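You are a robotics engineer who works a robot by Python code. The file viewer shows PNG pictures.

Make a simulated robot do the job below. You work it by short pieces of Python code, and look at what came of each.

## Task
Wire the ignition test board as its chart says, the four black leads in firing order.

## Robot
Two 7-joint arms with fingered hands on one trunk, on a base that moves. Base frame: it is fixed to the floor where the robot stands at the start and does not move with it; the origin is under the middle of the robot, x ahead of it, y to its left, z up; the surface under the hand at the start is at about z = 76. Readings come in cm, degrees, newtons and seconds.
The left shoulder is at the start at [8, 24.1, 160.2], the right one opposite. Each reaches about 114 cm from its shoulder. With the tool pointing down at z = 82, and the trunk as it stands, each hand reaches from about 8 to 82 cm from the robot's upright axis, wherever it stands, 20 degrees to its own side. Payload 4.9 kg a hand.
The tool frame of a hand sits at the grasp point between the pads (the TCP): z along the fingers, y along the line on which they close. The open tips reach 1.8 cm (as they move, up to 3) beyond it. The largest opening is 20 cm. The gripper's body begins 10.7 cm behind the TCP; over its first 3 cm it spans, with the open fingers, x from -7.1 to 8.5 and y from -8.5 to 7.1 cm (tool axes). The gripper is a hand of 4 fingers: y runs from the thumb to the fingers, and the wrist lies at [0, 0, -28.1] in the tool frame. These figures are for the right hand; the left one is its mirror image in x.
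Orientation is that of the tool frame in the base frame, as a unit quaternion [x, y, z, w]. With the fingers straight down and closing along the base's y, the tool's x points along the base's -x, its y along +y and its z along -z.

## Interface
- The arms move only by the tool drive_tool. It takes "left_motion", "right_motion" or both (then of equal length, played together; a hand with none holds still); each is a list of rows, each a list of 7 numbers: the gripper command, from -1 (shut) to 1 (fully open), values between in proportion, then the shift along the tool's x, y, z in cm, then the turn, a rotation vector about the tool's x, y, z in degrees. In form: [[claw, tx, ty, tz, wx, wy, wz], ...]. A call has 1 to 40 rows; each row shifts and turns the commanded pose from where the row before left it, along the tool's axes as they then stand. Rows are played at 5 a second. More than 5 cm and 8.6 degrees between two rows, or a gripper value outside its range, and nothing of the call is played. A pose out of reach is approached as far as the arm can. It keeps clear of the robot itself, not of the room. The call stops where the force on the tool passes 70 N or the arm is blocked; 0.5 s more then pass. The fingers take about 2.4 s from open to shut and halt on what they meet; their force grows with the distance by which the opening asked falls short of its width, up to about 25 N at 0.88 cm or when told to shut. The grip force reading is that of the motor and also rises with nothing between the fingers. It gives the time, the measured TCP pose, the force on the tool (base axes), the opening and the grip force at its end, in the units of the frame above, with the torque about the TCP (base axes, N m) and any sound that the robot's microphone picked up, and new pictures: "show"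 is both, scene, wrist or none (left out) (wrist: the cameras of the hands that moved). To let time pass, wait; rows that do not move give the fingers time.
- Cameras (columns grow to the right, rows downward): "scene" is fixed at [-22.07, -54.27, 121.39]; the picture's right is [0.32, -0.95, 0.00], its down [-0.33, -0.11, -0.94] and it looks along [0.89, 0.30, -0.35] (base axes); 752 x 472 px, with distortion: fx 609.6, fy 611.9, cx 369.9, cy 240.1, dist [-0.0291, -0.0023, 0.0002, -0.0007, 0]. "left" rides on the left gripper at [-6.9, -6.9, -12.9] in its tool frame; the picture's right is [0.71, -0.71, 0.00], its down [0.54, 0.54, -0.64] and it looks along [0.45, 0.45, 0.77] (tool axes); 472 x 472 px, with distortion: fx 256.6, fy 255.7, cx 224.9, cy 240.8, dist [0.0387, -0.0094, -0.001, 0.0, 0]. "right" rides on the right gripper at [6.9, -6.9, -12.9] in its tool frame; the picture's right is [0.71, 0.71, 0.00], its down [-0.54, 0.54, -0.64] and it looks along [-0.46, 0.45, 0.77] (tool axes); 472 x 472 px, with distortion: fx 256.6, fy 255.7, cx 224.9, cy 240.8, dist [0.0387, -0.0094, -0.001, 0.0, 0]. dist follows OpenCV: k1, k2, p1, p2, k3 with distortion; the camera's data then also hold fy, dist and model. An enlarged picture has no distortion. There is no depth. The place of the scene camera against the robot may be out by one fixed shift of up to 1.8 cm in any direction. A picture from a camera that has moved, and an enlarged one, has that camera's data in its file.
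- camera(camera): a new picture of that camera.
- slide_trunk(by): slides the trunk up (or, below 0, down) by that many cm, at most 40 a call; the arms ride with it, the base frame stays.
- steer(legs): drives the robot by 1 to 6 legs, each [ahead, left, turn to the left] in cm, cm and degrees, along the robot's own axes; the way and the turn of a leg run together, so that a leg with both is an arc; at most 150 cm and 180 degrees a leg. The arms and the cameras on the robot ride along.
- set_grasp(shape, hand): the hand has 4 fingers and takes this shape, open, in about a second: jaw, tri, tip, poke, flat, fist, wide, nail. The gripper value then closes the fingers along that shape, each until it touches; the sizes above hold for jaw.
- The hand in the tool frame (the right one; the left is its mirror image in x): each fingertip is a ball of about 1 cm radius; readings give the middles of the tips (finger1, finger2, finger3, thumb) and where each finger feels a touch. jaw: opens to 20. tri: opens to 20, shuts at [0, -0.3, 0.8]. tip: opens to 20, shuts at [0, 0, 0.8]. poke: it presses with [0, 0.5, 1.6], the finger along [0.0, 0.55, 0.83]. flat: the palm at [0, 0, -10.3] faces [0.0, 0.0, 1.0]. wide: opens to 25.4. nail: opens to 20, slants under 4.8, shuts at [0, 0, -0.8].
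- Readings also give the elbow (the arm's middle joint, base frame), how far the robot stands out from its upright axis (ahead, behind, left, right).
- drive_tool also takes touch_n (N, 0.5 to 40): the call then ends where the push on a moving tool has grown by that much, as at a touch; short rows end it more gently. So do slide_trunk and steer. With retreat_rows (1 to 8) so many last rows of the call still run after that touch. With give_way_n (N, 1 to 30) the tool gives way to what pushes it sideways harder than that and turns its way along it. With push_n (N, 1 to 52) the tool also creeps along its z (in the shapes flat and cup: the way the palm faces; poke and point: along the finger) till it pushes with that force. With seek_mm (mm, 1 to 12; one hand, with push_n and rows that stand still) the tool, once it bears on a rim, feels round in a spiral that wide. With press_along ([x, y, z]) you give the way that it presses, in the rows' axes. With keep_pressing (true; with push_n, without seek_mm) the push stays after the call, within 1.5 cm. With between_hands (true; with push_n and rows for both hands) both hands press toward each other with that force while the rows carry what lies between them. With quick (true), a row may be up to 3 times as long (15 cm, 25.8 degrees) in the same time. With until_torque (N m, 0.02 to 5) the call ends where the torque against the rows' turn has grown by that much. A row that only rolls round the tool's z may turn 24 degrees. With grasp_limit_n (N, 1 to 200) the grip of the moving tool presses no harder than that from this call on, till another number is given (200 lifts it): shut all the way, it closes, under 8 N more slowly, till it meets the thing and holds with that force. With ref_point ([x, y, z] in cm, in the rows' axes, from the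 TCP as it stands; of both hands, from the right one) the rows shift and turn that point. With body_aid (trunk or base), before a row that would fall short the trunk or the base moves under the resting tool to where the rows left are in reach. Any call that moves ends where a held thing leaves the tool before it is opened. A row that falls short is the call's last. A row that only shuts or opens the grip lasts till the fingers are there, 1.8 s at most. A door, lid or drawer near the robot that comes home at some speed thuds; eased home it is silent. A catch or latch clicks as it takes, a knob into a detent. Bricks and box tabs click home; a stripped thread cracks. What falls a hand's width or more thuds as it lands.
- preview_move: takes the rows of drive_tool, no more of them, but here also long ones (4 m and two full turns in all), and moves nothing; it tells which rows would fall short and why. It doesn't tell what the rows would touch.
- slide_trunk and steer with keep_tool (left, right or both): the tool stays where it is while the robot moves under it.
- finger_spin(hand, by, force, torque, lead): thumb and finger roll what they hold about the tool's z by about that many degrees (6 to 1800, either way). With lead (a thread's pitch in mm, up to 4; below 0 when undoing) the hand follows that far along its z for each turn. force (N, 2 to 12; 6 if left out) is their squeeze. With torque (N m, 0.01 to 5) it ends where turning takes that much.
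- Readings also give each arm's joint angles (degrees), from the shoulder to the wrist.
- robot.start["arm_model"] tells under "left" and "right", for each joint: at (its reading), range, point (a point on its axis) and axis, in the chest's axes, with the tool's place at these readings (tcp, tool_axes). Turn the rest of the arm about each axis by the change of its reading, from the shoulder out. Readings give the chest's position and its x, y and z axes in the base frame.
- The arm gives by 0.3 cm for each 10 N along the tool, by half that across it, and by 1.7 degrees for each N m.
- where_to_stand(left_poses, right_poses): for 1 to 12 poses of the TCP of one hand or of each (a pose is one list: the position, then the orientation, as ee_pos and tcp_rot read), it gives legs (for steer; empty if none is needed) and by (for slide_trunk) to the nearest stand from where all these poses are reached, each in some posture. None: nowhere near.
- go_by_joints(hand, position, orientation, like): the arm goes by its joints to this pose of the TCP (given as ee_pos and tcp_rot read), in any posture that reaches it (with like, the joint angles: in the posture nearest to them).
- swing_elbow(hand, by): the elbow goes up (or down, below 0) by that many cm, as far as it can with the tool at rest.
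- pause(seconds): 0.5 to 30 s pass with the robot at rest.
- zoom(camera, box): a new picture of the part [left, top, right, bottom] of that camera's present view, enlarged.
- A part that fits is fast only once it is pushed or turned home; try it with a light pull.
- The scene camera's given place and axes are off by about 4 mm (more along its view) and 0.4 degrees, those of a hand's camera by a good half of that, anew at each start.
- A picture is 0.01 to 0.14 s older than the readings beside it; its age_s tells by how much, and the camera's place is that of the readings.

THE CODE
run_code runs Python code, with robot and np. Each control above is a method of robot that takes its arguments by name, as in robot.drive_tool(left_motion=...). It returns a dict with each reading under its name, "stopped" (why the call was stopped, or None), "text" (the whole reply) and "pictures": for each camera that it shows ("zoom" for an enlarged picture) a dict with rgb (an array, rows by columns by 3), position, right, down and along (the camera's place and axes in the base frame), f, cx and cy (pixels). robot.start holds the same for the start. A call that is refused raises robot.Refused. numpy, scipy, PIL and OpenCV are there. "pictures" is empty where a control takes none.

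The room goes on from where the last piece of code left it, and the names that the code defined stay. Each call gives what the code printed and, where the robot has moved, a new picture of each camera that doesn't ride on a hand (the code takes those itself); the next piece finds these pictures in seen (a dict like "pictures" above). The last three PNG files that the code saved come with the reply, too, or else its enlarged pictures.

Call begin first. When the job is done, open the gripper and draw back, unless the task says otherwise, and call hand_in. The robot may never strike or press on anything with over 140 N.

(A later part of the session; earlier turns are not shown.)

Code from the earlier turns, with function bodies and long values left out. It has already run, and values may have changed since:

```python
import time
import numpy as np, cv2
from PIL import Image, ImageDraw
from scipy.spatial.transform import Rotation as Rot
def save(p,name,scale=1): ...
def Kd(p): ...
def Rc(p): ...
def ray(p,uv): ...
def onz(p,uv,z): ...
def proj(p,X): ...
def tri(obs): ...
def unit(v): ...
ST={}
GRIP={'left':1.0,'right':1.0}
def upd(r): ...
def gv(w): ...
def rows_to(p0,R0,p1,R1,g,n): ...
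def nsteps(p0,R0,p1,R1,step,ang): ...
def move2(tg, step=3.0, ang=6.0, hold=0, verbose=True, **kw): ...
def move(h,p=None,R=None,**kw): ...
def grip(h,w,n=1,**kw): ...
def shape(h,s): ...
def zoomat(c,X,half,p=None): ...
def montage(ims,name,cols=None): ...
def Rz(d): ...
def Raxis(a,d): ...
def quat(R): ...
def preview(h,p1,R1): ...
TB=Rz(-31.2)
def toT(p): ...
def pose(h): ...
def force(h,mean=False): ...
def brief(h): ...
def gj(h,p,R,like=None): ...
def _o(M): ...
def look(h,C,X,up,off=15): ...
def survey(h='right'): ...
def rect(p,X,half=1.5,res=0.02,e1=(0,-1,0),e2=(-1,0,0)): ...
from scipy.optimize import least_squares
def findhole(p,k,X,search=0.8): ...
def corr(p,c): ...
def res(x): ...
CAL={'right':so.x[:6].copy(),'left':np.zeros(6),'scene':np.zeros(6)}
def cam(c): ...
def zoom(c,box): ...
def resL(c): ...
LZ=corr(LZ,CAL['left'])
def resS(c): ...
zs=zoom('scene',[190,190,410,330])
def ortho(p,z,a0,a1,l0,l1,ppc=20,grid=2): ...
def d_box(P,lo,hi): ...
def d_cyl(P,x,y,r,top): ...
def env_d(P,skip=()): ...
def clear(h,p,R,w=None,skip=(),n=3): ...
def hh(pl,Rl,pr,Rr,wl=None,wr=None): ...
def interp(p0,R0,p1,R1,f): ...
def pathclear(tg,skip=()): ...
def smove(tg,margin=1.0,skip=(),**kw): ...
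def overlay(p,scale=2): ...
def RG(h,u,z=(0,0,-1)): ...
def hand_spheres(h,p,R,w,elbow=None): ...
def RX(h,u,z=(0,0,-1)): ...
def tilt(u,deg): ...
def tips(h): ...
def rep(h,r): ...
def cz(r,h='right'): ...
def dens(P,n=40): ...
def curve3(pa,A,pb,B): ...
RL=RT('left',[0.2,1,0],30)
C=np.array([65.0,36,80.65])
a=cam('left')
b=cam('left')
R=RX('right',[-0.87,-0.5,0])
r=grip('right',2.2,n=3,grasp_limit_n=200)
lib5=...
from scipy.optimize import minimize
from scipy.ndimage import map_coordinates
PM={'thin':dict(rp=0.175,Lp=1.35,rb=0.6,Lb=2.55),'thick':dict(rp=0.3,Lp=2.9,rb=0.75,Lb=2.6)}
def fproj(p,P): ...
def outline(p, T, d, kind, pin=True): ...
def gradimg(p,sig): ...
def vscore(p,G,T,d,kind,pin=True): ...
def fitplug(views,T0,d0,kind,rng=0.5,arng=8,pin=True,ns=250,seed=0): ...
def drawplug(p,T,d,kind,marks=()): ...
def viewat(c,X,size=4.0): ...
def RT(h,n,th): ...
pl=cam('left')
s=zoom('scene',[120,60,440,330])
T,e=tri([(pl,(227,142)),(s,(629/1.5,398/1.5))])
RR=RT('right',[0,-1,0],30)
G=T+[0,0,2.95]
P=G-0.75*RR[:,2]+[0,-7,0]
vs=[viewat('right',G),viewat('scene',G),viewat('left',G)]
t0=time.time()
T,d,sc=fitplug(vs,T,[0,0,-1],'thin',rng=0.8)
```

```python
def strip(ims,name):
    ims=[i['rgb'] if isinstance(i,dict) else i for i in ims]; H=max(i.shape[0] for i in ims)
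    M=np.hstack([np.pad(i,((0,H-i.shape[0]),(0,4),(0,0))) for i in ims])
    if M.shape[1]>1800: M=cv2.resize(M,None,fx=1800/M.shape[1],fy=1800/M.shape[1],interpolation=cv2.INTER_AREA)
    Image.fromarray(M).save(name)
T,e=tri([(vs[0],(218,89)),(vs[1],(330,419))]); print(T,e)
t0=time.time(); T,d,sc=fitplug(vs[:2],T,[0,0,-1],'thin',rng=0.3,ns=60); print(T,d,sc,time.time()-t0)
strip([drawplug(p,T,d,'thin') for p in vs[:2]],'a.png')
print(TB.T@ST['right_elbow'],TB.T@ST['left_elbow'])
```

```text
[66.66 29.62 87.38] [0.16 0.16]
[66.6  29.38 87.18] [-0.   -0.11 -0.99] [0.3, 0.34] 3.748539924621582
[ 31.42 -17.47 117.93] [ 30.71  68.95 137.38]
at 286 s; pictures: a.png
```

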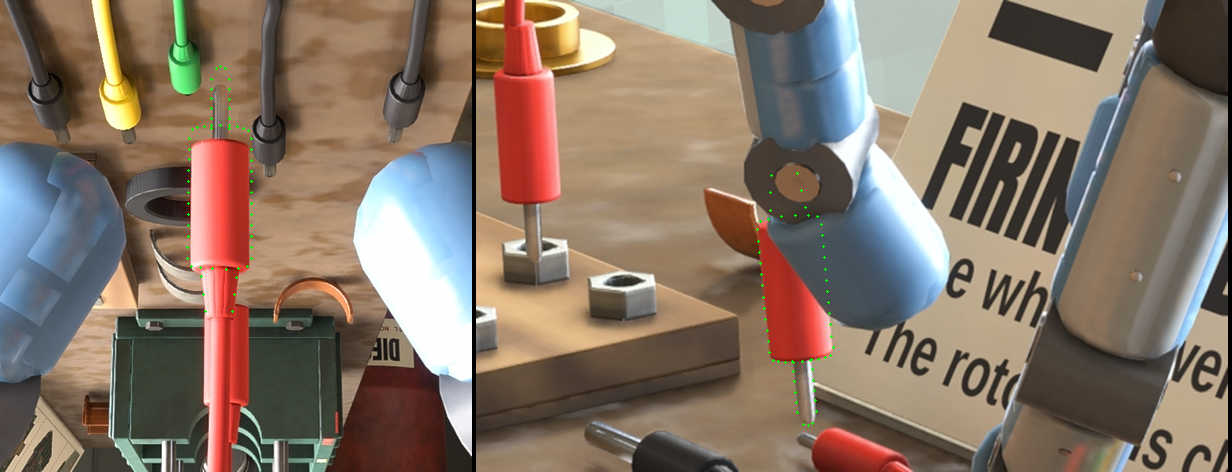

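```python
def uncorr(p,c):
    q={k:v for k,v in p.items() if not k.startswith('_')}; M=Rc(p)@Rot.from_rotvec(np.radians(c[3:6])).as_matrix().T
    q['position']=np.array(p['position'])-M@c[:3]; q['right'],q['down'],q['along']=M.T; return q
_corr=corr
def corr(p,c): return _corr({k:v for k,v in p.items() if not k.startswith('_')},c)
zs0=uncorr(zs,CAL['scene']); v1_=uncorr(vs[1],CAL['scene'])
EX=[]
for a,b,r in [((485,395),(127,485),0.75),((475,349),(213,320),0.6),((528,330),(327,327),0.75),((569,317),(425,318),0.6)]:
    EX.append((zs0,a,onz(LZ,(b[0]/2-.25,b[1]/2-.25),75.97+r)))
for a,X in [((41,140),(59.65,59.7,76.72)),((203,102),(71.2,59.85,76.72)),((242,93),(74.1,59.85,76.72)),((314,76),(79.85,59.9,76.72))]:
    EX.append((zs0,a,np.array(X)))
def resS2(c):
    out=list(resS(c))
    for z,uv,X in EX:
        o,v=ray(corr(z,c),uv); d=X-o; out+=list(0.7*(d-v*(d@v)))
    X,e=tri([(vs[0],(218,87)),(corr(v1_,c),(330,421))]); out+=list(e)
    return np.array(out)
print(resS2(CAL['scene'])[-26:].round(2))
s2=least_squares(resS2,CAL['scene']); print(s2.x,np.abs(s2.fun[:48]).max(),s2.fun[-26:].round(2))
CAL['scene']=s2.x.copy(); vs[1]=corr(v1_,CAL['scene'])
T,d,sc=fitplug(vs[:2],[66.6,29.6,87.5],[0,0,-1],'thin',rng=0.3,ns=60); print(T,d,sc)
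strip([drawplug(p,T,d,'thin') for p in vs[:2]],'a.png')
```

```text
[-0.19  0.09 -0.08 -0.18  0.08 -0.09 -0.18  0.08 -0.1  -0.19  0.1  -0.08 -0.29  0.16  0.09 -0.31  0.19  0.06 -0.34  0.21  0.05 -0.31  0.2   0.03  0.16  0.16]
[ 0.05  0.36  0.51 -0.1  -0.49 -0.35] 0.12893637277913328 [-0.08  0.02 -0.06 -0.06 -0.   -0.08 -0.06 -0.01 -0.09 -0.07  0.01 -0.07  0.03  0.    0.03 -0.01  0.01  0.02 -0.04  0.02  0.01 -0.02  0.01 -0.    0.1   0.1 ]
[66.62 29.87 87.11] [-0.   -0.12 -0.99] [0.34, 0.35]
at 286 s; pictures: a.png
```

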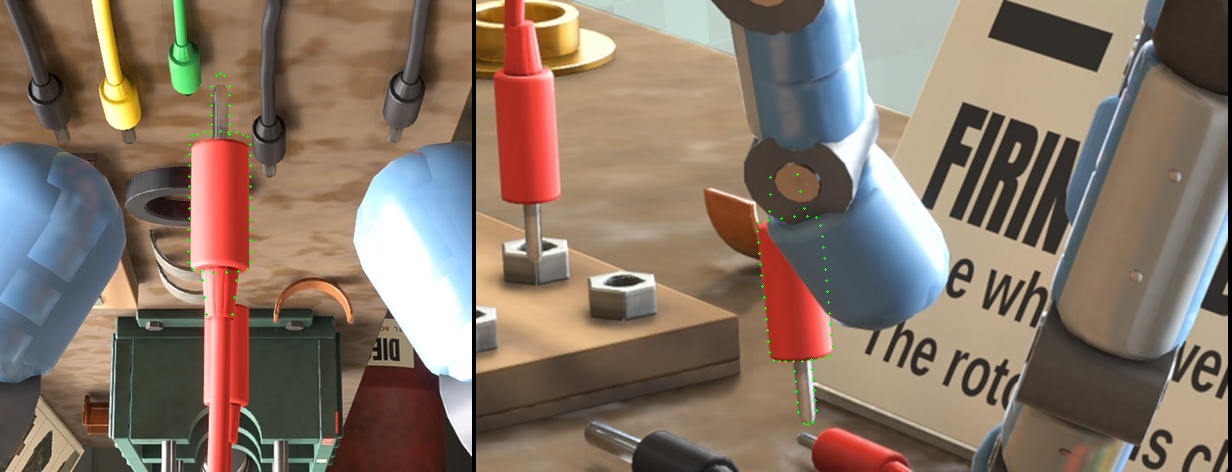

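```python
o,v=ray(vs[0],(220,203)); Cb=o+v*(30.18-o[1])/v[1]; print(Cb)
RR=RT('right',[0,-1,0],27); G=Cb-0.25*d; P=G-0.7*RR[:,2]; print(G,pathclear({'right':(P,RR)}))
smove({'right':(P+[0,-3,0],RR)},margin=0.3,step=1.5)
smove({'right':(P,RR)},margin=0.3,step=0.8,hold=2)
grip('right',2.6,n=4)
move('right',P,RR,hold=3)
vs=[viewat('right',G),viewat('scene',G)]
strip([drawplug(p,T,d,'thin',[G]) for p in vs],'a.png')
```

```text
[66.61 30.18 89.73]
[66.61 30.21 89.98] (3.8, 'hands f=1.00')
right p=[66.35 26.74 90.72] F=[0.43 0.84 0.1 ] w=5.51 gf=0.0 q=[22.6, 17.7, -74.5, 84.8, 34.8, -68.5, -86.8] err=0.33cm 0.3deg
right p=[66.67 29.88 90.8 ] F=[-0.67 -0.64 -0.1 ] w=5.51 gf=0.2 q=[14.8, 21.2, -72.3, 81.3, 36.4, -65.6, -82.6] err=0.20cm 0.4deg
right p=[66.7  29.9  90.59] F=[-0.5   0.05 -1.6 ] w=2.55 gf=0.1 q=[14.3, 21.5, -72.4, 80.9, 36.2, -65.5, -82.7] err=0.09cm 0.6deg
at 295 s; pictures: scene, a.png
```

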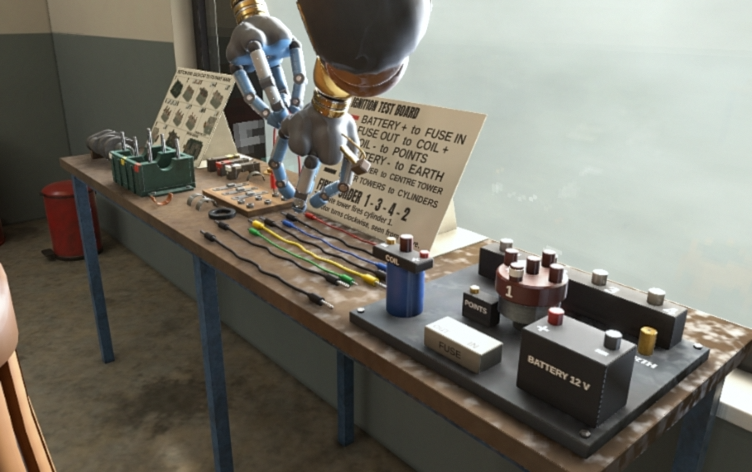

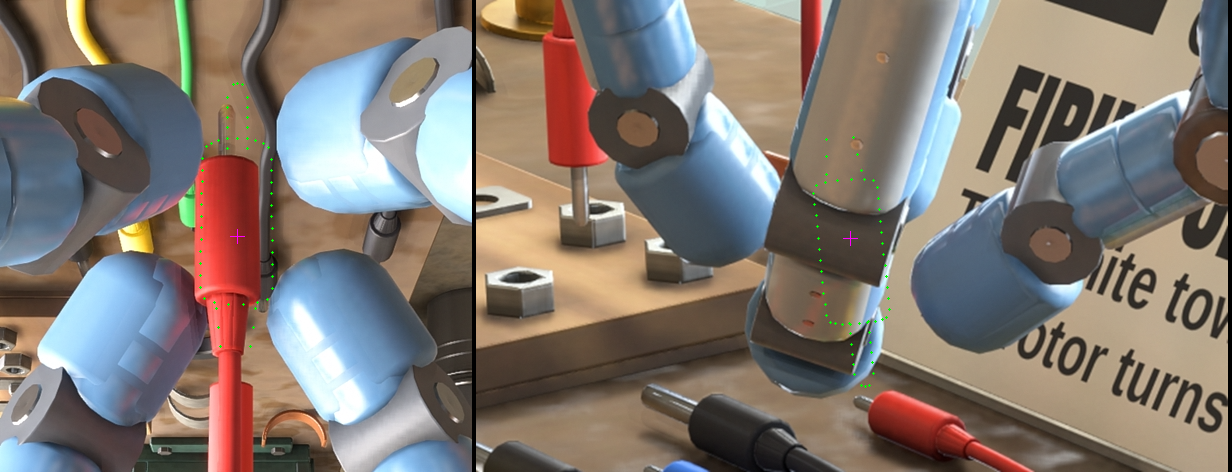

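```python
p=vs[0]; print(p['f'],p['position'],(G-p['position'])@p['along'], p['f']*1.2/63)
Ta,da,sc=fitplug([p],T+[0,1,0],d,'thin',rng=1.5,arng=10,ns=200); print(Ta,da,sc)
pl=viewat('left',G,5); s=viewat('scene',G+[0,2,6],12)
strip([drawplug(p,Ta,da,'thin',[G]),drawplug(pl,Ta,da,'thin',[G]),drawplug(s,Ta,da,'thin',[G])],'a.png'); save(cam('right'),'b.png',1.5)
```

```text
946.3 [66.68 16.   97.44] 15.996494654038639 18.024761904761903
[66.5  31.57 86.45] [ 0.03 -0.02 -1.  ] [0.22]
at 296 s; pictures: a.png, b.png
```

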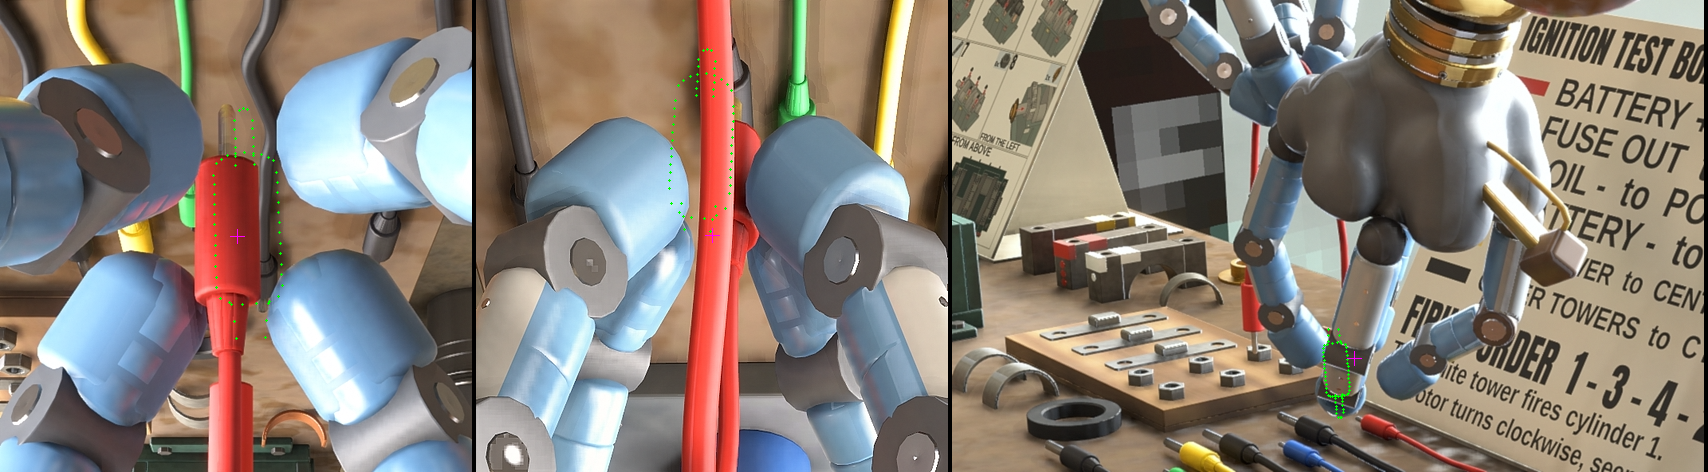

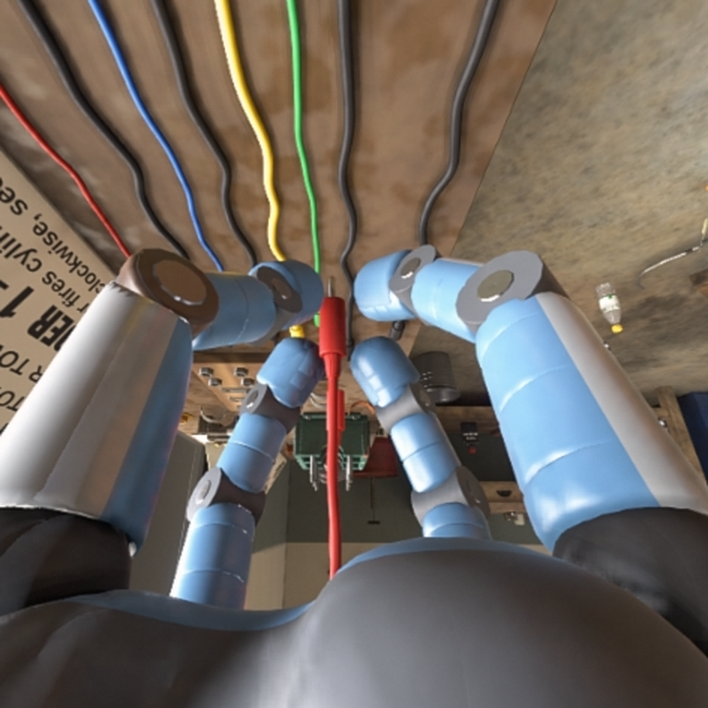

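```python
Ta,e=tri([(p,(226,105)),(pl,(262,104))]); print(Ta,e)
E,e=tri([(p,(231,354)),(pl,(262,268))]); print(E,e,np.linalg.norm(E-Ta),unit(Ta-E))
Tb,db,sc=fitplug([p,pl],Ta,unit(Ta-E),'thin',rng=0.2,arng=5,ns=50); print(Tb,db,sc)
strip([drawplug(p,Tb,db,'thin',[G]),drawplug(pl,Tb,db,'thin',[G])],'a.png')
```

```text
[66.98 30.73 86.95] [0.16 0.16]
[66.92 31.18 91.74] [0.23 0.23] 4.810849704774922 [ 0.01 -0.09 -1.  ]
[66.8  30.91 86.8 ] [ 0.01 -0.11 -0.99] [0.43, 0.22]
at 296 s; pictures: a.png
```

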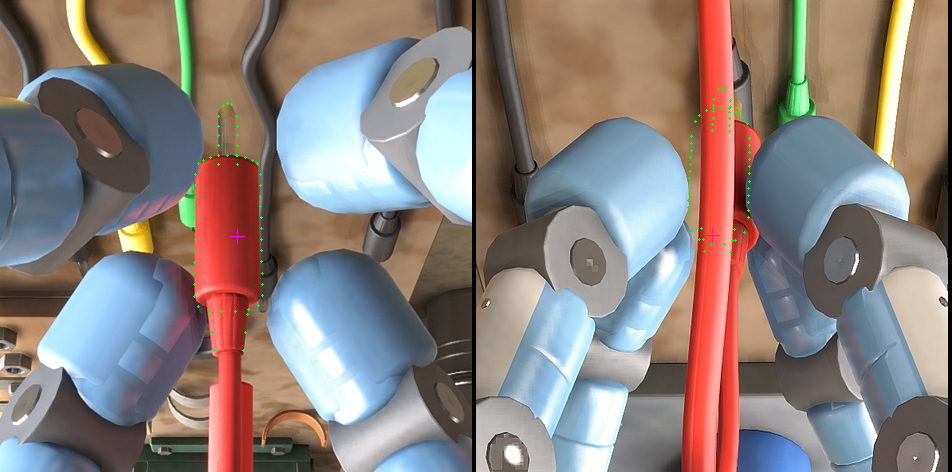

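```python
G=Tb-db*2.95; G[0]=66.8; RR=RT('right',[0,-1,0],31); P=G-0.7*RR[:,2]; print(G)
smove({'right':(P,RR)},margin=0.3,step=0.4,hold=3)
a=viewat('right',G)
GRIP['right']=-1
r=upd(robot.drive_tool(right_motion=[[-1,0,0,0,0,0,0]]*6,grasp_limit_n=8)); print(brief('right'),r['right_fingertips'],r.get('right_touch'),r['stopped'])
b=viewat('right',G); s=viewat('scene',G)
strip([drawplug(a,Tb,db,'thin',[G]),b,s],'a.png')
```

```text
[66.8  31.24 89.74]
right p=[66.83 30.78 90.31] F=[0.38 0.34 0.3 ] w=2.55 gf=0.0 q=[14.7, 20.7, -71.4, 79.3, 39.6, -61.7, -85.9] err=0.10cm 0.4deg
right p=[66.83 30.8  90.31] F=[0.31 0.07 0.3 ] w=0.85 gf=8.0 q=[14.7, 20.7, -71.4, 79.3, 39.6, -61.8, -85.9] [[1.44, -0.02, 0.75], [-0.02, 1.4, 0.84], [-1.41, -0.05, 0.8], [-0.02, -1.33, 0.8]] [[0.68, 0.04, 1.08], [0.06, 0.71, 0.59], [-0.73, -0.04, 0.56], [0.01, -0.61, 1.01]] None
at 299 s; pictures: scene, a.png
```

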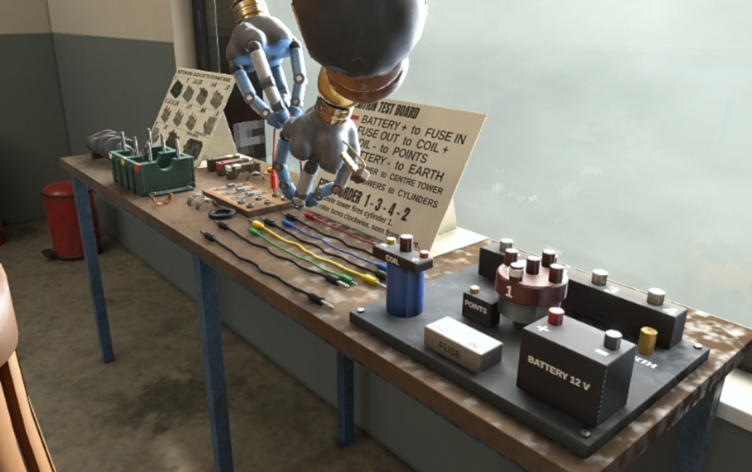

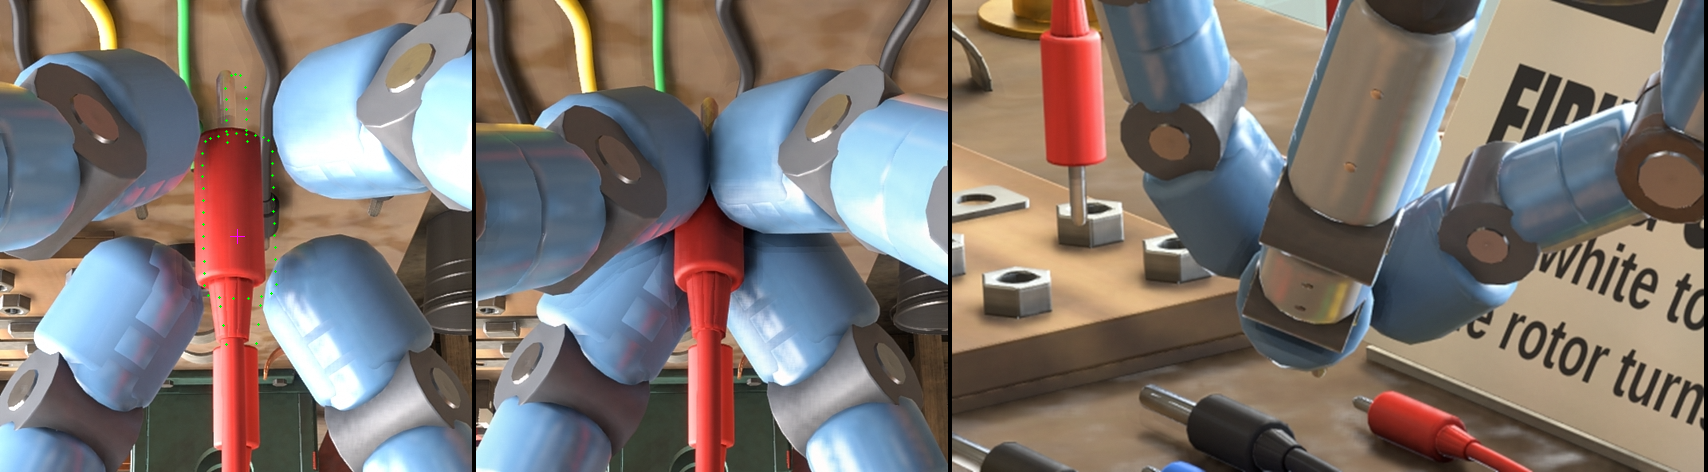

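```python
def rep4(h,r=None): print(brief(h).split(' q=')[0],np.round(ST[h+'_fingertips'],2).tolist(),(r or {}).get(h+'_touch'))
pr,_=pose('right'); pl_,_=pose('left')
r=smove({'right':(pr+[0,0,15],None),'left':([67,41,112],None)},step=1.5); rep4('right',r)
r=smove({'left':([67,44,104],None)},step=1.5)
r=smove({'left':([67,42,97],None)},step=1.5); rep4('right',r)
a=zoom('scene',[150,60,450,300])
grip('left',8,n=4)
r=smove({'left':([67,50,92],None)},step=1.5,hold=10); rep4('right',r)
b=zoom('scene',[150,60,450,300]); strip([a,b],'a.png'); save(cam('left'),'b.png',1.5)
```

```text
right p=[ 66.83  30.76 105.21] F=[-0.12  0.39 -0.1 ] w=0.84 gf=7.7 q=[17.4, 23.7, -70.6, 98.5, 39.2, -78.7, -75.7] err=0.11cm 0.0deg
left p=[ 66.78  40.92 111.94] F=[ 0.31 -0.51 -1.1 ] w=0.02 gf=25.1 q=[87.7, 64.6, -107.3, 112.6, 87.1, -71.5, -111.2] err=0.24cm 0.0deg
right p=[ 66.83  30.76 105.21] F=[-0.12  0.39 -0.1 ] w=0.84 gf=7.7 [[1.44, -0.02, 0.75], [-0.02, 1.4, 0.84], [-1.41, -0.05, 0.8], [-0.02, -1.33, 0.8]] [[0.67, -0.09, 1.01], [-0.08, 0.72, 0.69], [-0.68, -0.02, 0.57], [-0.01, -0.54, 0.99]]
left p=[ 67.22  44.13 104.02] F=[-0.72 -0.55 -0.3 ] w=0.02 gf=24.7 q=[88.6, 60.1, -110.8, 102.6, 85.0, -69.1, -120.6] err=0.26cm 0.5deg
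left p=[66.97 41.89 97.31] F=[ 0.38 -0.82  1.4 ] w=0.02 gf=25.0 q=[87.0, 55.6, -114.6, 97.0, 81.4, -64.8, -122.8] err=0.33cm 0.1deg
right p=[ 66.73  30.73 105.13] F=[-0.04  1.03 -0.9 ] w=0.83 gf=8.5 [[1.31, -0.05, 0.81], [-0.12, 1.39, 0.85], [-1.41, -0.05, 0.8], [-0.02, -1.33, 0.8]] [[0.63, -0.04, 0.98], [-0.05, 0.72, 0.64], [-0.69, 0.02, 0.59], [0.04, -0.56, 1.05]]
left p=[66.92 50.22 91.67] F=[-0.82 -0.38  0.2 ] w=7.84 gf=0.1 q=[86.9, 53.8, -112.8, 82.3, 86.4, -65.0, -138.3] err=0.41cm 0.0deg
right p=[ 66.8   30.75 105.16] F=[-0.09 -0.05  0.6 ] w=0.87 gf=8.1 [[1.36, 0.0, 0.84], [-0.06, 1.38, 0.85], [-1.44, 0.0, 0.69], [-0.02, -1.33, 0.8]] [[0.68, -0.11, 1.03], [-0.09, 0.69, 0.56], [-0.61, -0.01, 0.59], [-0.02, -0.6, 0.89]]
at 312 s; pictures: scene, a.png, b.png
```

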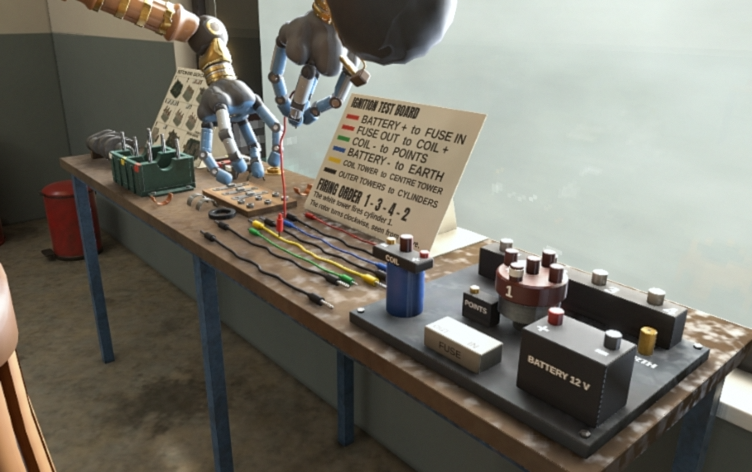

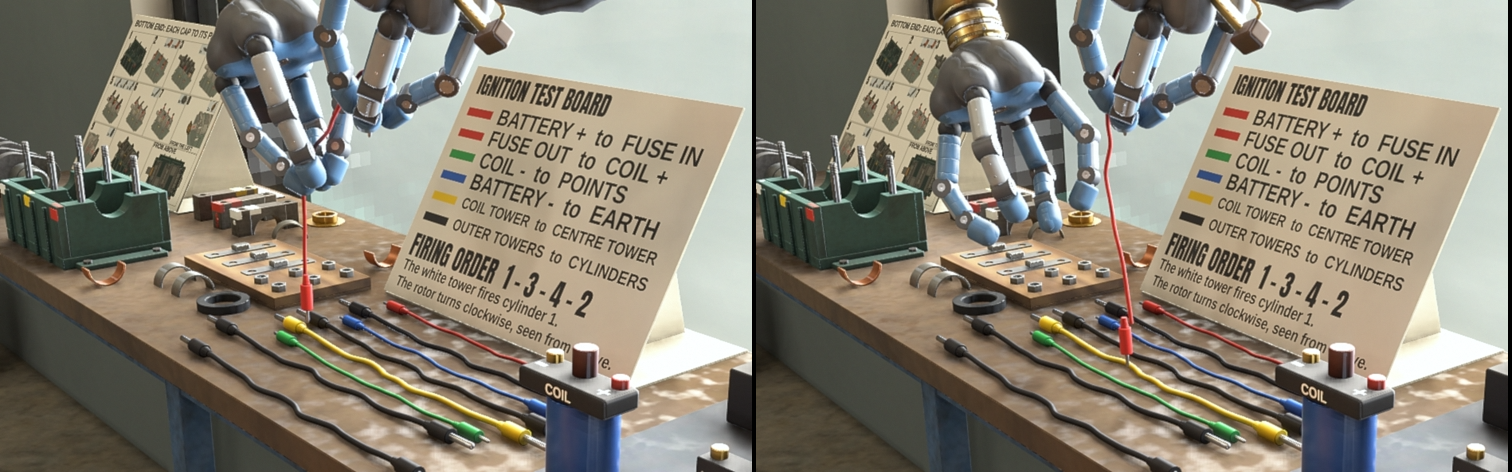

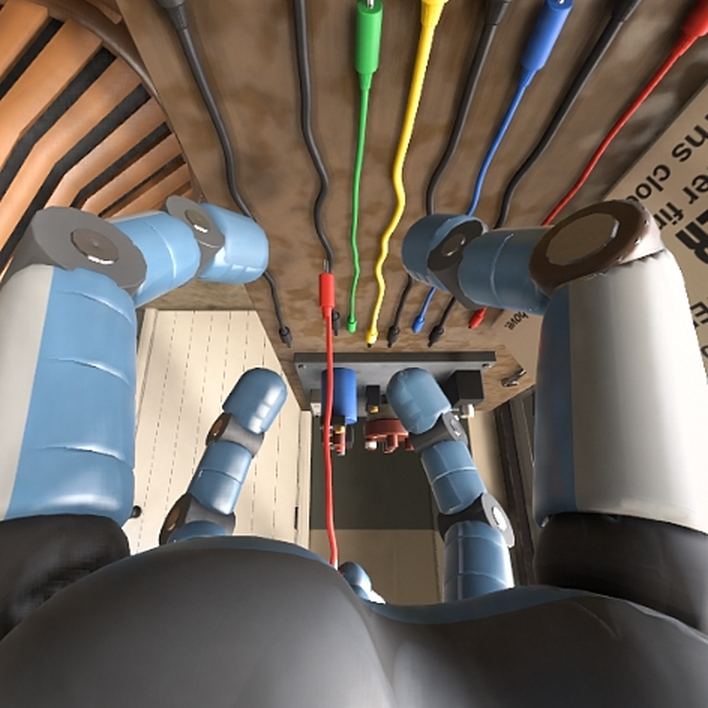

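```python
lib6=r'''
def colmap(p,col):
    im=cv2.GaussianBlur(p['rgb'],(0,0),1.2); hsv=cv2.cvtColor(im,cv2.COLOR_RGB2HSV).astype(np.float32); H,S,V=hsv[...,0]*2,hsv[...,1]/255,hsv[...,2]/255
    dh=lambda h:np.abs((H-h+180)%360-180)
    if col=='red': m=(dh(0)<12)&(S>0.42)&(V>0.25)
    elif col=='green': m=(dh(130)<30)&(S>0.3)&(V>0.25)
    elif col=='blue': m=(dh(220)<14)&(S>0.52)&(V>0.25)
    elif col=='yellow': m=(dh(50)<12)&(S>0.42)&(V>0.45)
    else: m=(S<0.27)&(V<0.45)
    return m.astype(np.float32)
def scoremap(p,T,d,kind,col,sig=0.1):
    m=PM[kind]; C=T-d*(m['Lp']+1.25); k=p['f']/((C-p['position'])@p['along']); G=gradimg(p,max(0.8,sig*k))
    P,N=outline(p,T,d,kind); uv=fproj(p,P); n=fproj(p,P+0.02*N)-uv; n/=np.linalg.norm(n,axis=1)[:,None]+1e-9
    c=fproj(p,C[None])[0]; H,W=p['rgb'].shape[:2]; sh=lambda A,o:cv2.warpAffine(A,np.float32([[1,0,-o[0]],[0,1,-o[1]]]),(W,H))
    S=np.zeros((H,W),np.float32); cache={}
    for o,nn in zip(uv-c,n):
        key=int(round(np.degrees(np.arctan2(nn[1],nn[0]))%180/15))%12
        if key not in cache:
            a=np.radians(key*15); cs,sn=np.float32(np.cos(a)),np.float32(np.sin(a))
            x=np.maximum(np.linalg.norm(G[0]*cs+G[1]*sn,axis=2)-0.8*np.linalg.norm(G[0]*sn-G[1]*cs,axis=2),0); cache[key]=(x/(x+0.06)).astype(np.float32)
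        S+=sh(cache[key],o)
    S/=len(uv); M=colmap(p,col); s=unit(np.cross(d,C-p['position']))
    I=np.array([C+a*d+b*s*m['rb'] for a in np.linspace(-1.05,1.05,5) for b in(-0.7,0,0.7)])
    O=np.array([C+a*d+b*s*m['rb'] for a in np.linspace(-1,1,3) for b in(-1.5,1.5)]+[C+1.7*d+b*s*m['rb'] for b in(-0.8,0.8)]+[C-1.9*d+b*s*m['rb'] for b in(-0.95,0.95)])
    return S+0.5*(np.mean([sh(M,o) for o in fproj(p,I)-c],0)-np.mean([sh(M,o) for o in fproj(p,O)-c],0))
def findplug(views,T0,d0,kind,col,rng=(3,3,3),res=0.12):
    d0=unit(d0); T0=np.array(T0,float); L=PM[kind]['Lp']+1.25
    g=np.stack(np.meshgrid(*[np.arange(-r,r+1e-6,res) for r in rng]),-1).reshape(-1,3); C=T0-d0*L+g
    Ms=[]
    for it in range(2):
        tot=0
        for p in views:
            S=scoremap(p,T0,d0,kind,col); uv=fproj(p,C); tot=tot+map_coordinates(S,[uv[:,1],uv[:,0]],order=1)
        T0=C[np.argmax(tot)]+d0*L
    return T0,float(tot.max()/len(views))
def locate(cams,T0,kind,col,size=6,rng=(3,3,3),d0=(0,0,-1),name='a.png'):
    vs=[viewat(c,np.array(T0)-unit(d0)*3,size) for c in cams]
    T,s=findplug(vs,T0,d0,kind,col,rng)
    T,d,sc=fitplug(vs,T,d0,kind,rng=0.3,arng=10,ns=60)
    print('plug',T,d,round(s,2),sc); strip([drawplug(p,T,d,kind) for p in vs],name)
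    return T,d,vs
'''
open('lib6.py','w').write(lib6); exec(lib6)
pr,_=pose('right')
smove({'right':(pr+[0,0,7],None)},step=0.8)
grip('left',5.5,n=2)
smove({'left':([66.8,44,90],RT('left',[0,1,0],31))},hold=8)
t0=time.time(); T,d,vs=locate(['left','scene'],[66.6,34,86.5],'thin','red',size=7,rng=(2.5,4,3)); print(time.time()-t0)
```

```text
right p=[ 66.69  30.7  112.08] F=[ 1.01 -0.32 -0.5 ] w=0.86 gf=8.1 q=[15.5, 28.0, -68.7, 104.9, 42.1, -85.0, -69.6] err=0.14cm 0.0deg
left p=[66.74 43.67 89.88] F=[ 0.12 -0.39  0.2 ] w=5.49 gf=0.1 q=[85.4, 50.6, -115.1, 84.5, 83.2, -62.5, -133.7] err=0.36cm 0.5deg
plug [66.56 34.05 85.95] [-0.   -0.01 -1.  ] 0.96 [0.54, 0.41]
12.503721714019775
at 322 s; pictures: scene, a.png
```

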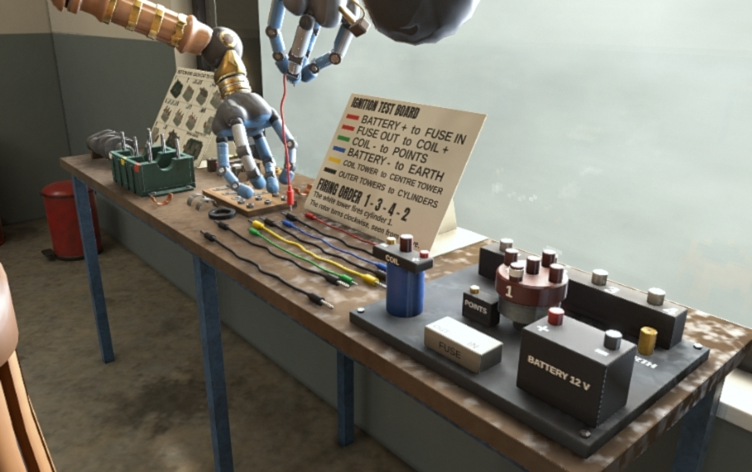

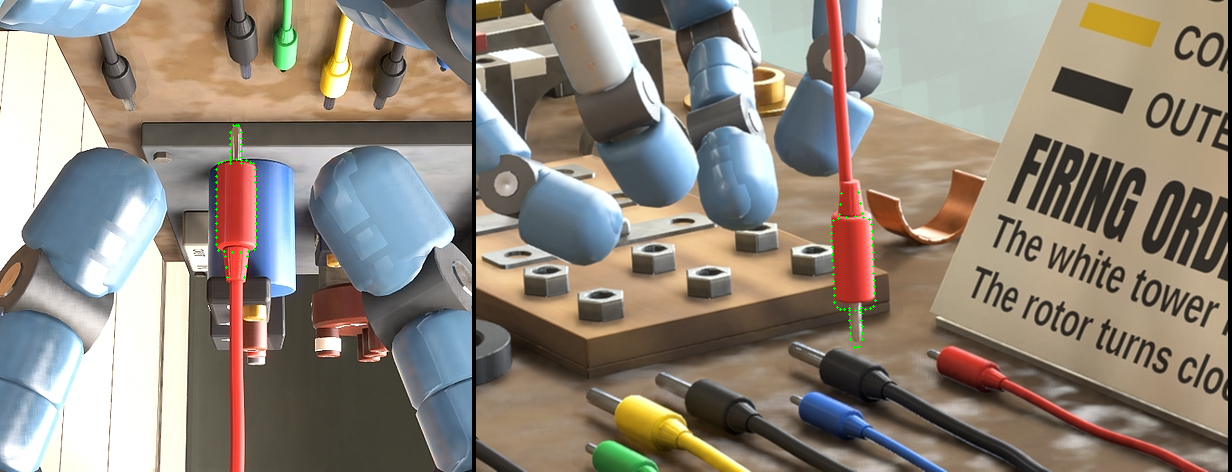

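```python
def around(h,T,d,kind,n,th,back=1.75):
    G=T-d*(PM[kind]['Lp']+back); R=RT(h,n,th); P=G-0.75*R[:,2]
    smove({h:(P+3*unit(n),R)},margin=0.3,step=2,verbose=False)
    smove({h:(P,R)},margin=0.3,step=0.8,hold=2,verbose=False)
    grip(h,2.7 if kind=='thin' else 3.0,n=3)
    move(h,P,R,hold=3)
    return G,P,R
G,P,R=around('left',T,d,'thin',[0,1,0],32)
vs=[viewat('left',G),viewat('scene',G+[0,0,4],9)]
strip([drawplug(p,T,d,'thin',[G,G+[0,0,8]]) for p in vs],'a.png')
```

```text
STOPPED stopped in row 1 (left hand): the held thing left the tool; the commanded pose is now the measured one
left p=[66.62 34.48 89.62] F=[0.39 0.12 0.1 ] w=2.63 gf=0.1 q=[83.1, 47.6, -118.0, 90.1, 77.5, -58.8, -123.5] err=0.09cm 0.2deg
at 329 s; pictures: scene, a.png
```

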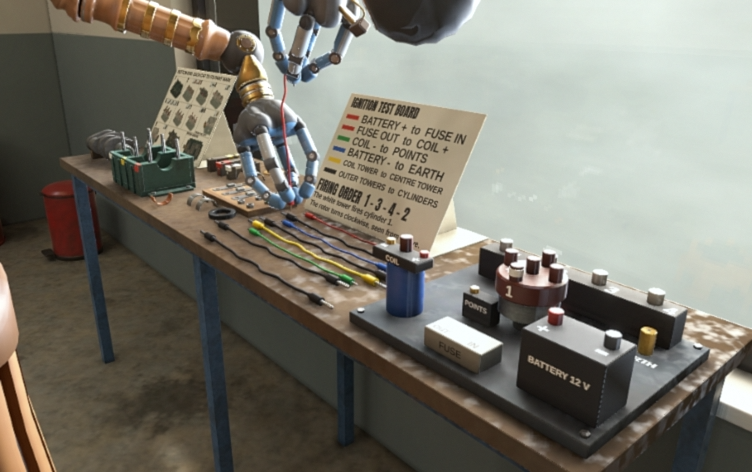

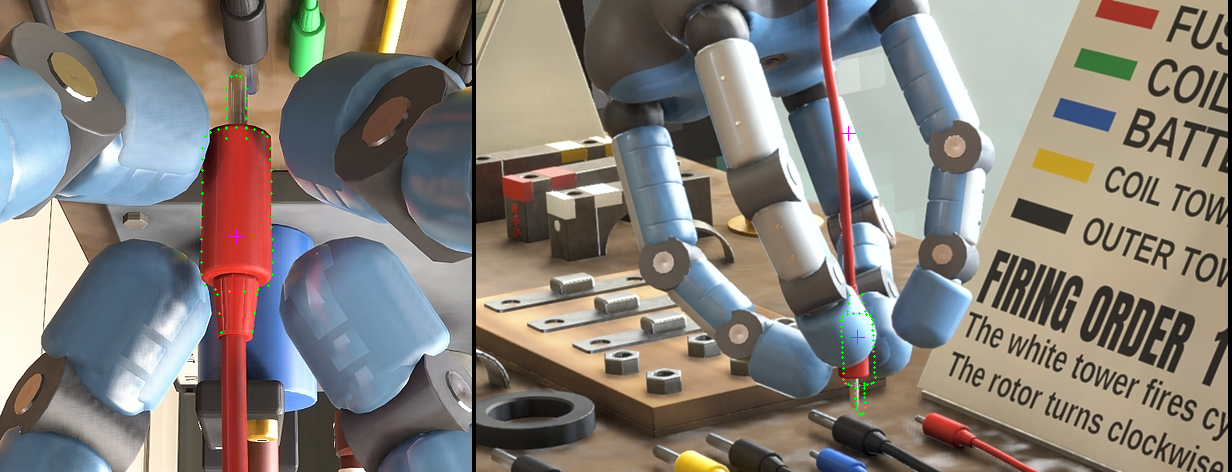

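```python
def close4(h,N=8):
    GRIP[h]=-1
    r=upd(robot.drive_tool(**{h+'_motion':[[-1,0,0,0,0,0,0]]*6},grasp_limit_n=N)); rep4(h,r); return r
r=close4('left'); rep4('right',r)
pl_,RL=pose('left'); pr,RR=pose('right')
vs=[viewat('left',G),viewat('scene',G)]
strip([drawplug(p,T,d,'thin',[G]) for p in vs],'a.png')
Gr=pr+0.8*RR[:,2]
strip([viewat('right',Gr),viewat('scene',Gr)],'b.png')
```

```text
left p=[66.62 34.48 89.63] F=[0.65 0.28 0.3 ] w=0.88 gf=7.9 [[-1.32, 0.02, 0.76], [-0.1, 1.42, 0.62], [1.4, -0.11, 0.76], [0.0, -1.28, 0.82]] [[-0.58, 0.01, 1.05], [-0.06, 0.74, 0.56], [0.71, -0.07, 0.56], [-0.01, -0.63, 0.95]]
right p=[ 66.71  30.71 112.08] F=[ 0.62 -0.44 -0.9 ] w=0.86 gf=7.7 [[1.35, -0.03, 0.77], [-0.08, 1.35, 0.78], [-1.29, -0.05, 0.82], [-0.02, -1.33, 0.8]] [[0.56, -0.11, 0.96], [0.0, 0.78, 0.57], [-0.63, -0.05, 0.75], [0.0, -0.53, 0.96]]
at 334 s; pictures: scene, a.png, b.png
```

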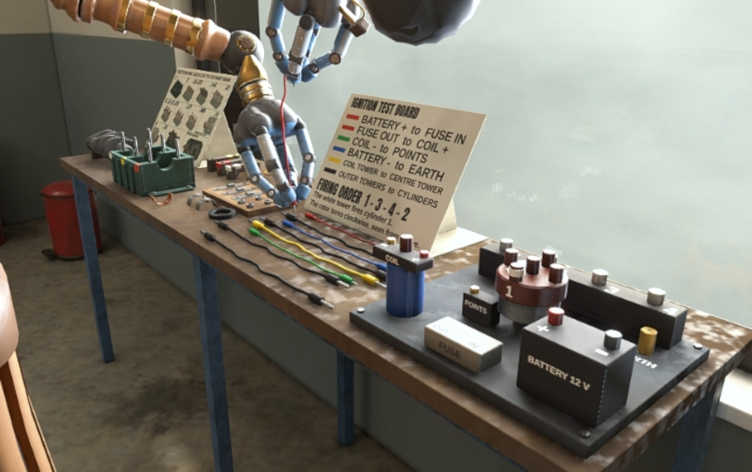

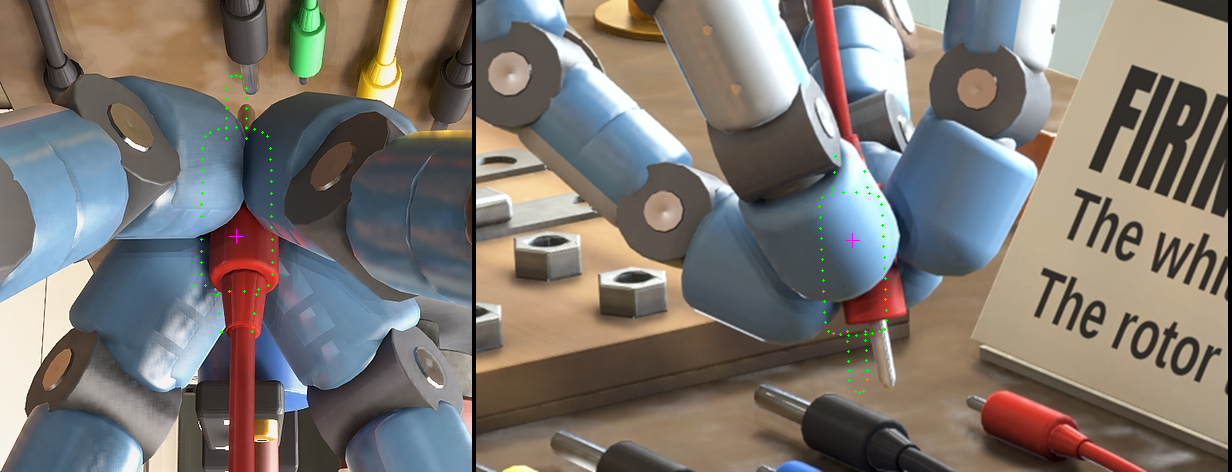

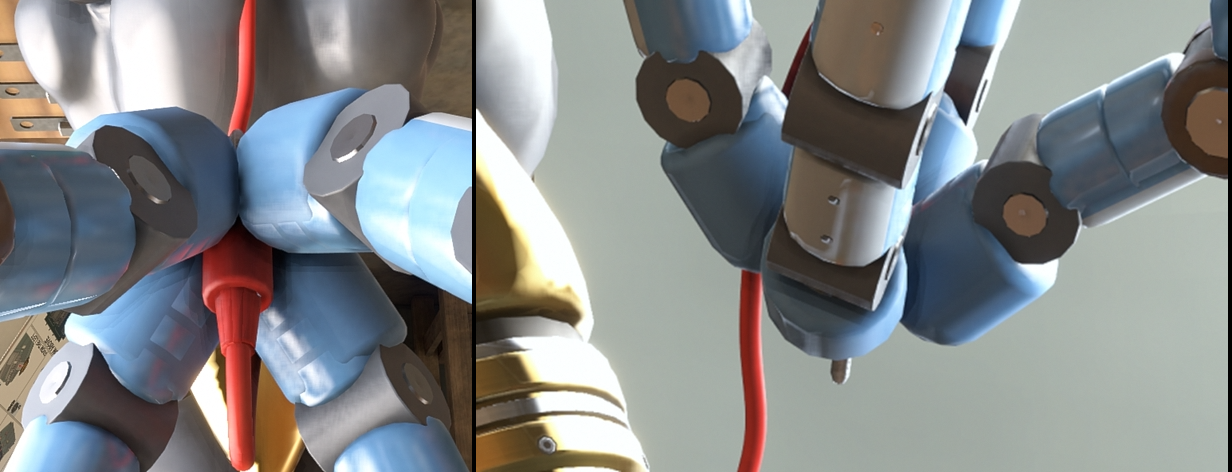

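```python
smove({'right':([66,22,108],None),'left':([66,36,96],None)},step=2)
r=smove({'right':([64,4,102],RT('right',[0,-1,0],15)),'left':([64,24,102],RT('left',[0,1,0],20))},step=2)
def gc(h):
    p,R=pose(h); t=np.array(ST[h+'_fingertips']); return p+R@np.array([(t[0,0]+t[2,0])/2,(t[1,1]+t[3,1])/2,0.8])
ims=[]
for N in (8,25,25,25):
    r=upd(robot.drive_tool(left_motion=[[-1,0,0,0,0,0,0]]*12,right_motion=[[-1,0,0,0,0,0,0]]*12,grasp_limit_n=N)); rep4('left',r); rep4('right',r)
    ims.append([viewat('left',gc('left'),3),viewat('right',gc('right'),3),viewat('scene',gc('left'),3)['rgb'][:,140:612],viewat('scene',gc('right'),3)['rgb'][:,140:612]])
    if r['stopped']: print(r['stopped']); break
montage([cv2.resize(i['rgb'] if isinstance(i,dict) else i,(330,330),interpolation=cv2.INTER_AREA) for row in ims for i in row],'a.png',4)
```

```text
right p=[ 66.14  22.27 108.19] F=[ 0.16 -0.26 -0.3 ] w=0.84 gf=8.2 q=[35.0, 16.8, -75.2, 109.6, 38.4, -89.2, -83.7] err=0.36cm 0.0deg
left p=[66.1  35.74 95.98] F=[ 1.9  -0.25 -0.2 ] w=0.89 gf=8.4 q=[86.4, 52.1, -117.1, 99.0, 78.4, -62.5, -119.0] err=0.28cm 0.0deg
right p=[ 63.85   4.14 101.82] F=[-0.08 -0.63 -0.1 ] w=0.86 gf=8.2 q=[78.1, 16.6, -108.0, 115.4, 28.9, -99.9, -95.0] err=0.28cm 0.1deg
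left p=[ 63.81  24.25 102.06] F=[-0.27  0.07 -0.1 ] w=0.95 gf=7.8 q=[75.5, 51.9, -117.3, 117.0, 57.2, -72.0, -85.4] err=0.32cm 0.2deg
left p=[ 63.79  24.18 102.08] F=[ 0.2   0.24 -0.3 ] w=0.9 gf=7.9 [[-1.32, 0.02, 0.76], [-0.07, 1.48, 0.74], [1.53, 0.0, 0.77], [0.0, -1.28, 0.82]] [[-0.56, -0.03, 1.03], [0.14, 0.7, 0.62], [0.71, 0.06, 0.58], [0.0, -0.55, 0.92]]
right p=[ 63.85   4.14 101.82] F=[0.58 0.59 0.7 ] w=0.86 gf=7.6 [[1.35, -0.03, 0.77], [0.08, 1.37, 0.79], [-1.29, -0.05, 0.82], [-0.02, -1.33, 0.8]] [[0.57, -0.1, 0.86], [0.0, 0.64, 0.61], [-0.52, 0.01, 0.65], [-0.01, -0.67, 0.93]]
left p=[ 63.79  24.18 102.08] F=[ 0.   -0.58  0.5 ] w=0.94 gf=24.7 [[-1.06, 0.04, 0.67], [-0.04, 1.41, 0.73], [1.41, -0.01, 0.69], [-0.01, -1.11, 0.67]] [[-0.52, 0.04, 0.9], [0.07, 0.67, 0.56], [0.75, -0.07, 0.62], [-0.02, -0.51, 0.81]]
right p=[ 63.85   4.14 101.82] F=[-0.31 -0.07 -1.2 ] w=0.89 gf=24.5 [[1.16, -0.03, 0.79], [0.07, 1.31, 0.76], [-1.31, 0.02, 0.66], [-0.02, -1.18, 0.67]] [[0.6, 0.06, 0.74], [0.02, 0.63, 0.6], [-0.58, 0.02, 0.52], [0.0, -0.53, 0.75]]
left p=[ 63.79  24.18 102.08] F=[0.03 1.3  0.1 ] w=0.95 gf=24.7 [[-1.06, 0.04, 0.67], [-0.04, 1.41, 0.73], [1.41, -0.01, 0.69], [-0.06, -1.08, 0.46]] [[-0.55, 0.05, 0.89], [0.13, 0.73, 0.58], [0.78, -0.04, 0.58], [0.07, -0.57, 0.83]]
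right p=[ 63.85   4.14 101.82] F=[-0.74  0.25  0.8 ] w=0.85 gf=24.5 [[1.16, -0.03, 0.79], [0.07, 1.31, 0.76], [-1.31, 0.02, 0.66], [-0.02, -1.18, 0.67]] [[0.6, 0.01, 0.79], [0.02, 0.58, 0.67], [-0.56, -0.03, 0.63], [0.02, -0.54, 0.8]]
left p=[ 63.79  24.18 102.08] F=[ 0.14 -0.03 -0.1 ] w=0.98 gf=25.0 [[-1.06, 0.04, 0.67], [-0.04, 1.41, 0.73], [1.41, -0.01, 0.69], [-0.06, -1.08, 0.46]] [[-0.48, 0.05, 0.74], [0.16, 0.71, 0.64], [0.74, -0.03, 0.64], [0.01, -0.47, 0.72]]
right p=[ 63.85   4.14 101.82] F=[-0.06  1.25  0.4 ] w=0.86 gf=25.6 [[1.16, -0.03, 0.79], [0.07, 1.31, 0.76], [-1.31, 0.02, 0.66], [-0.02, -1.18, 0.67]] [[0.54, 0.01, 0.78], [0.02, 0.57, 0.59], [-0.54, 0.08, 0.6], [-0.04, -0.56, 0.82]]
at 350 s; pictures: scene, a.png
```

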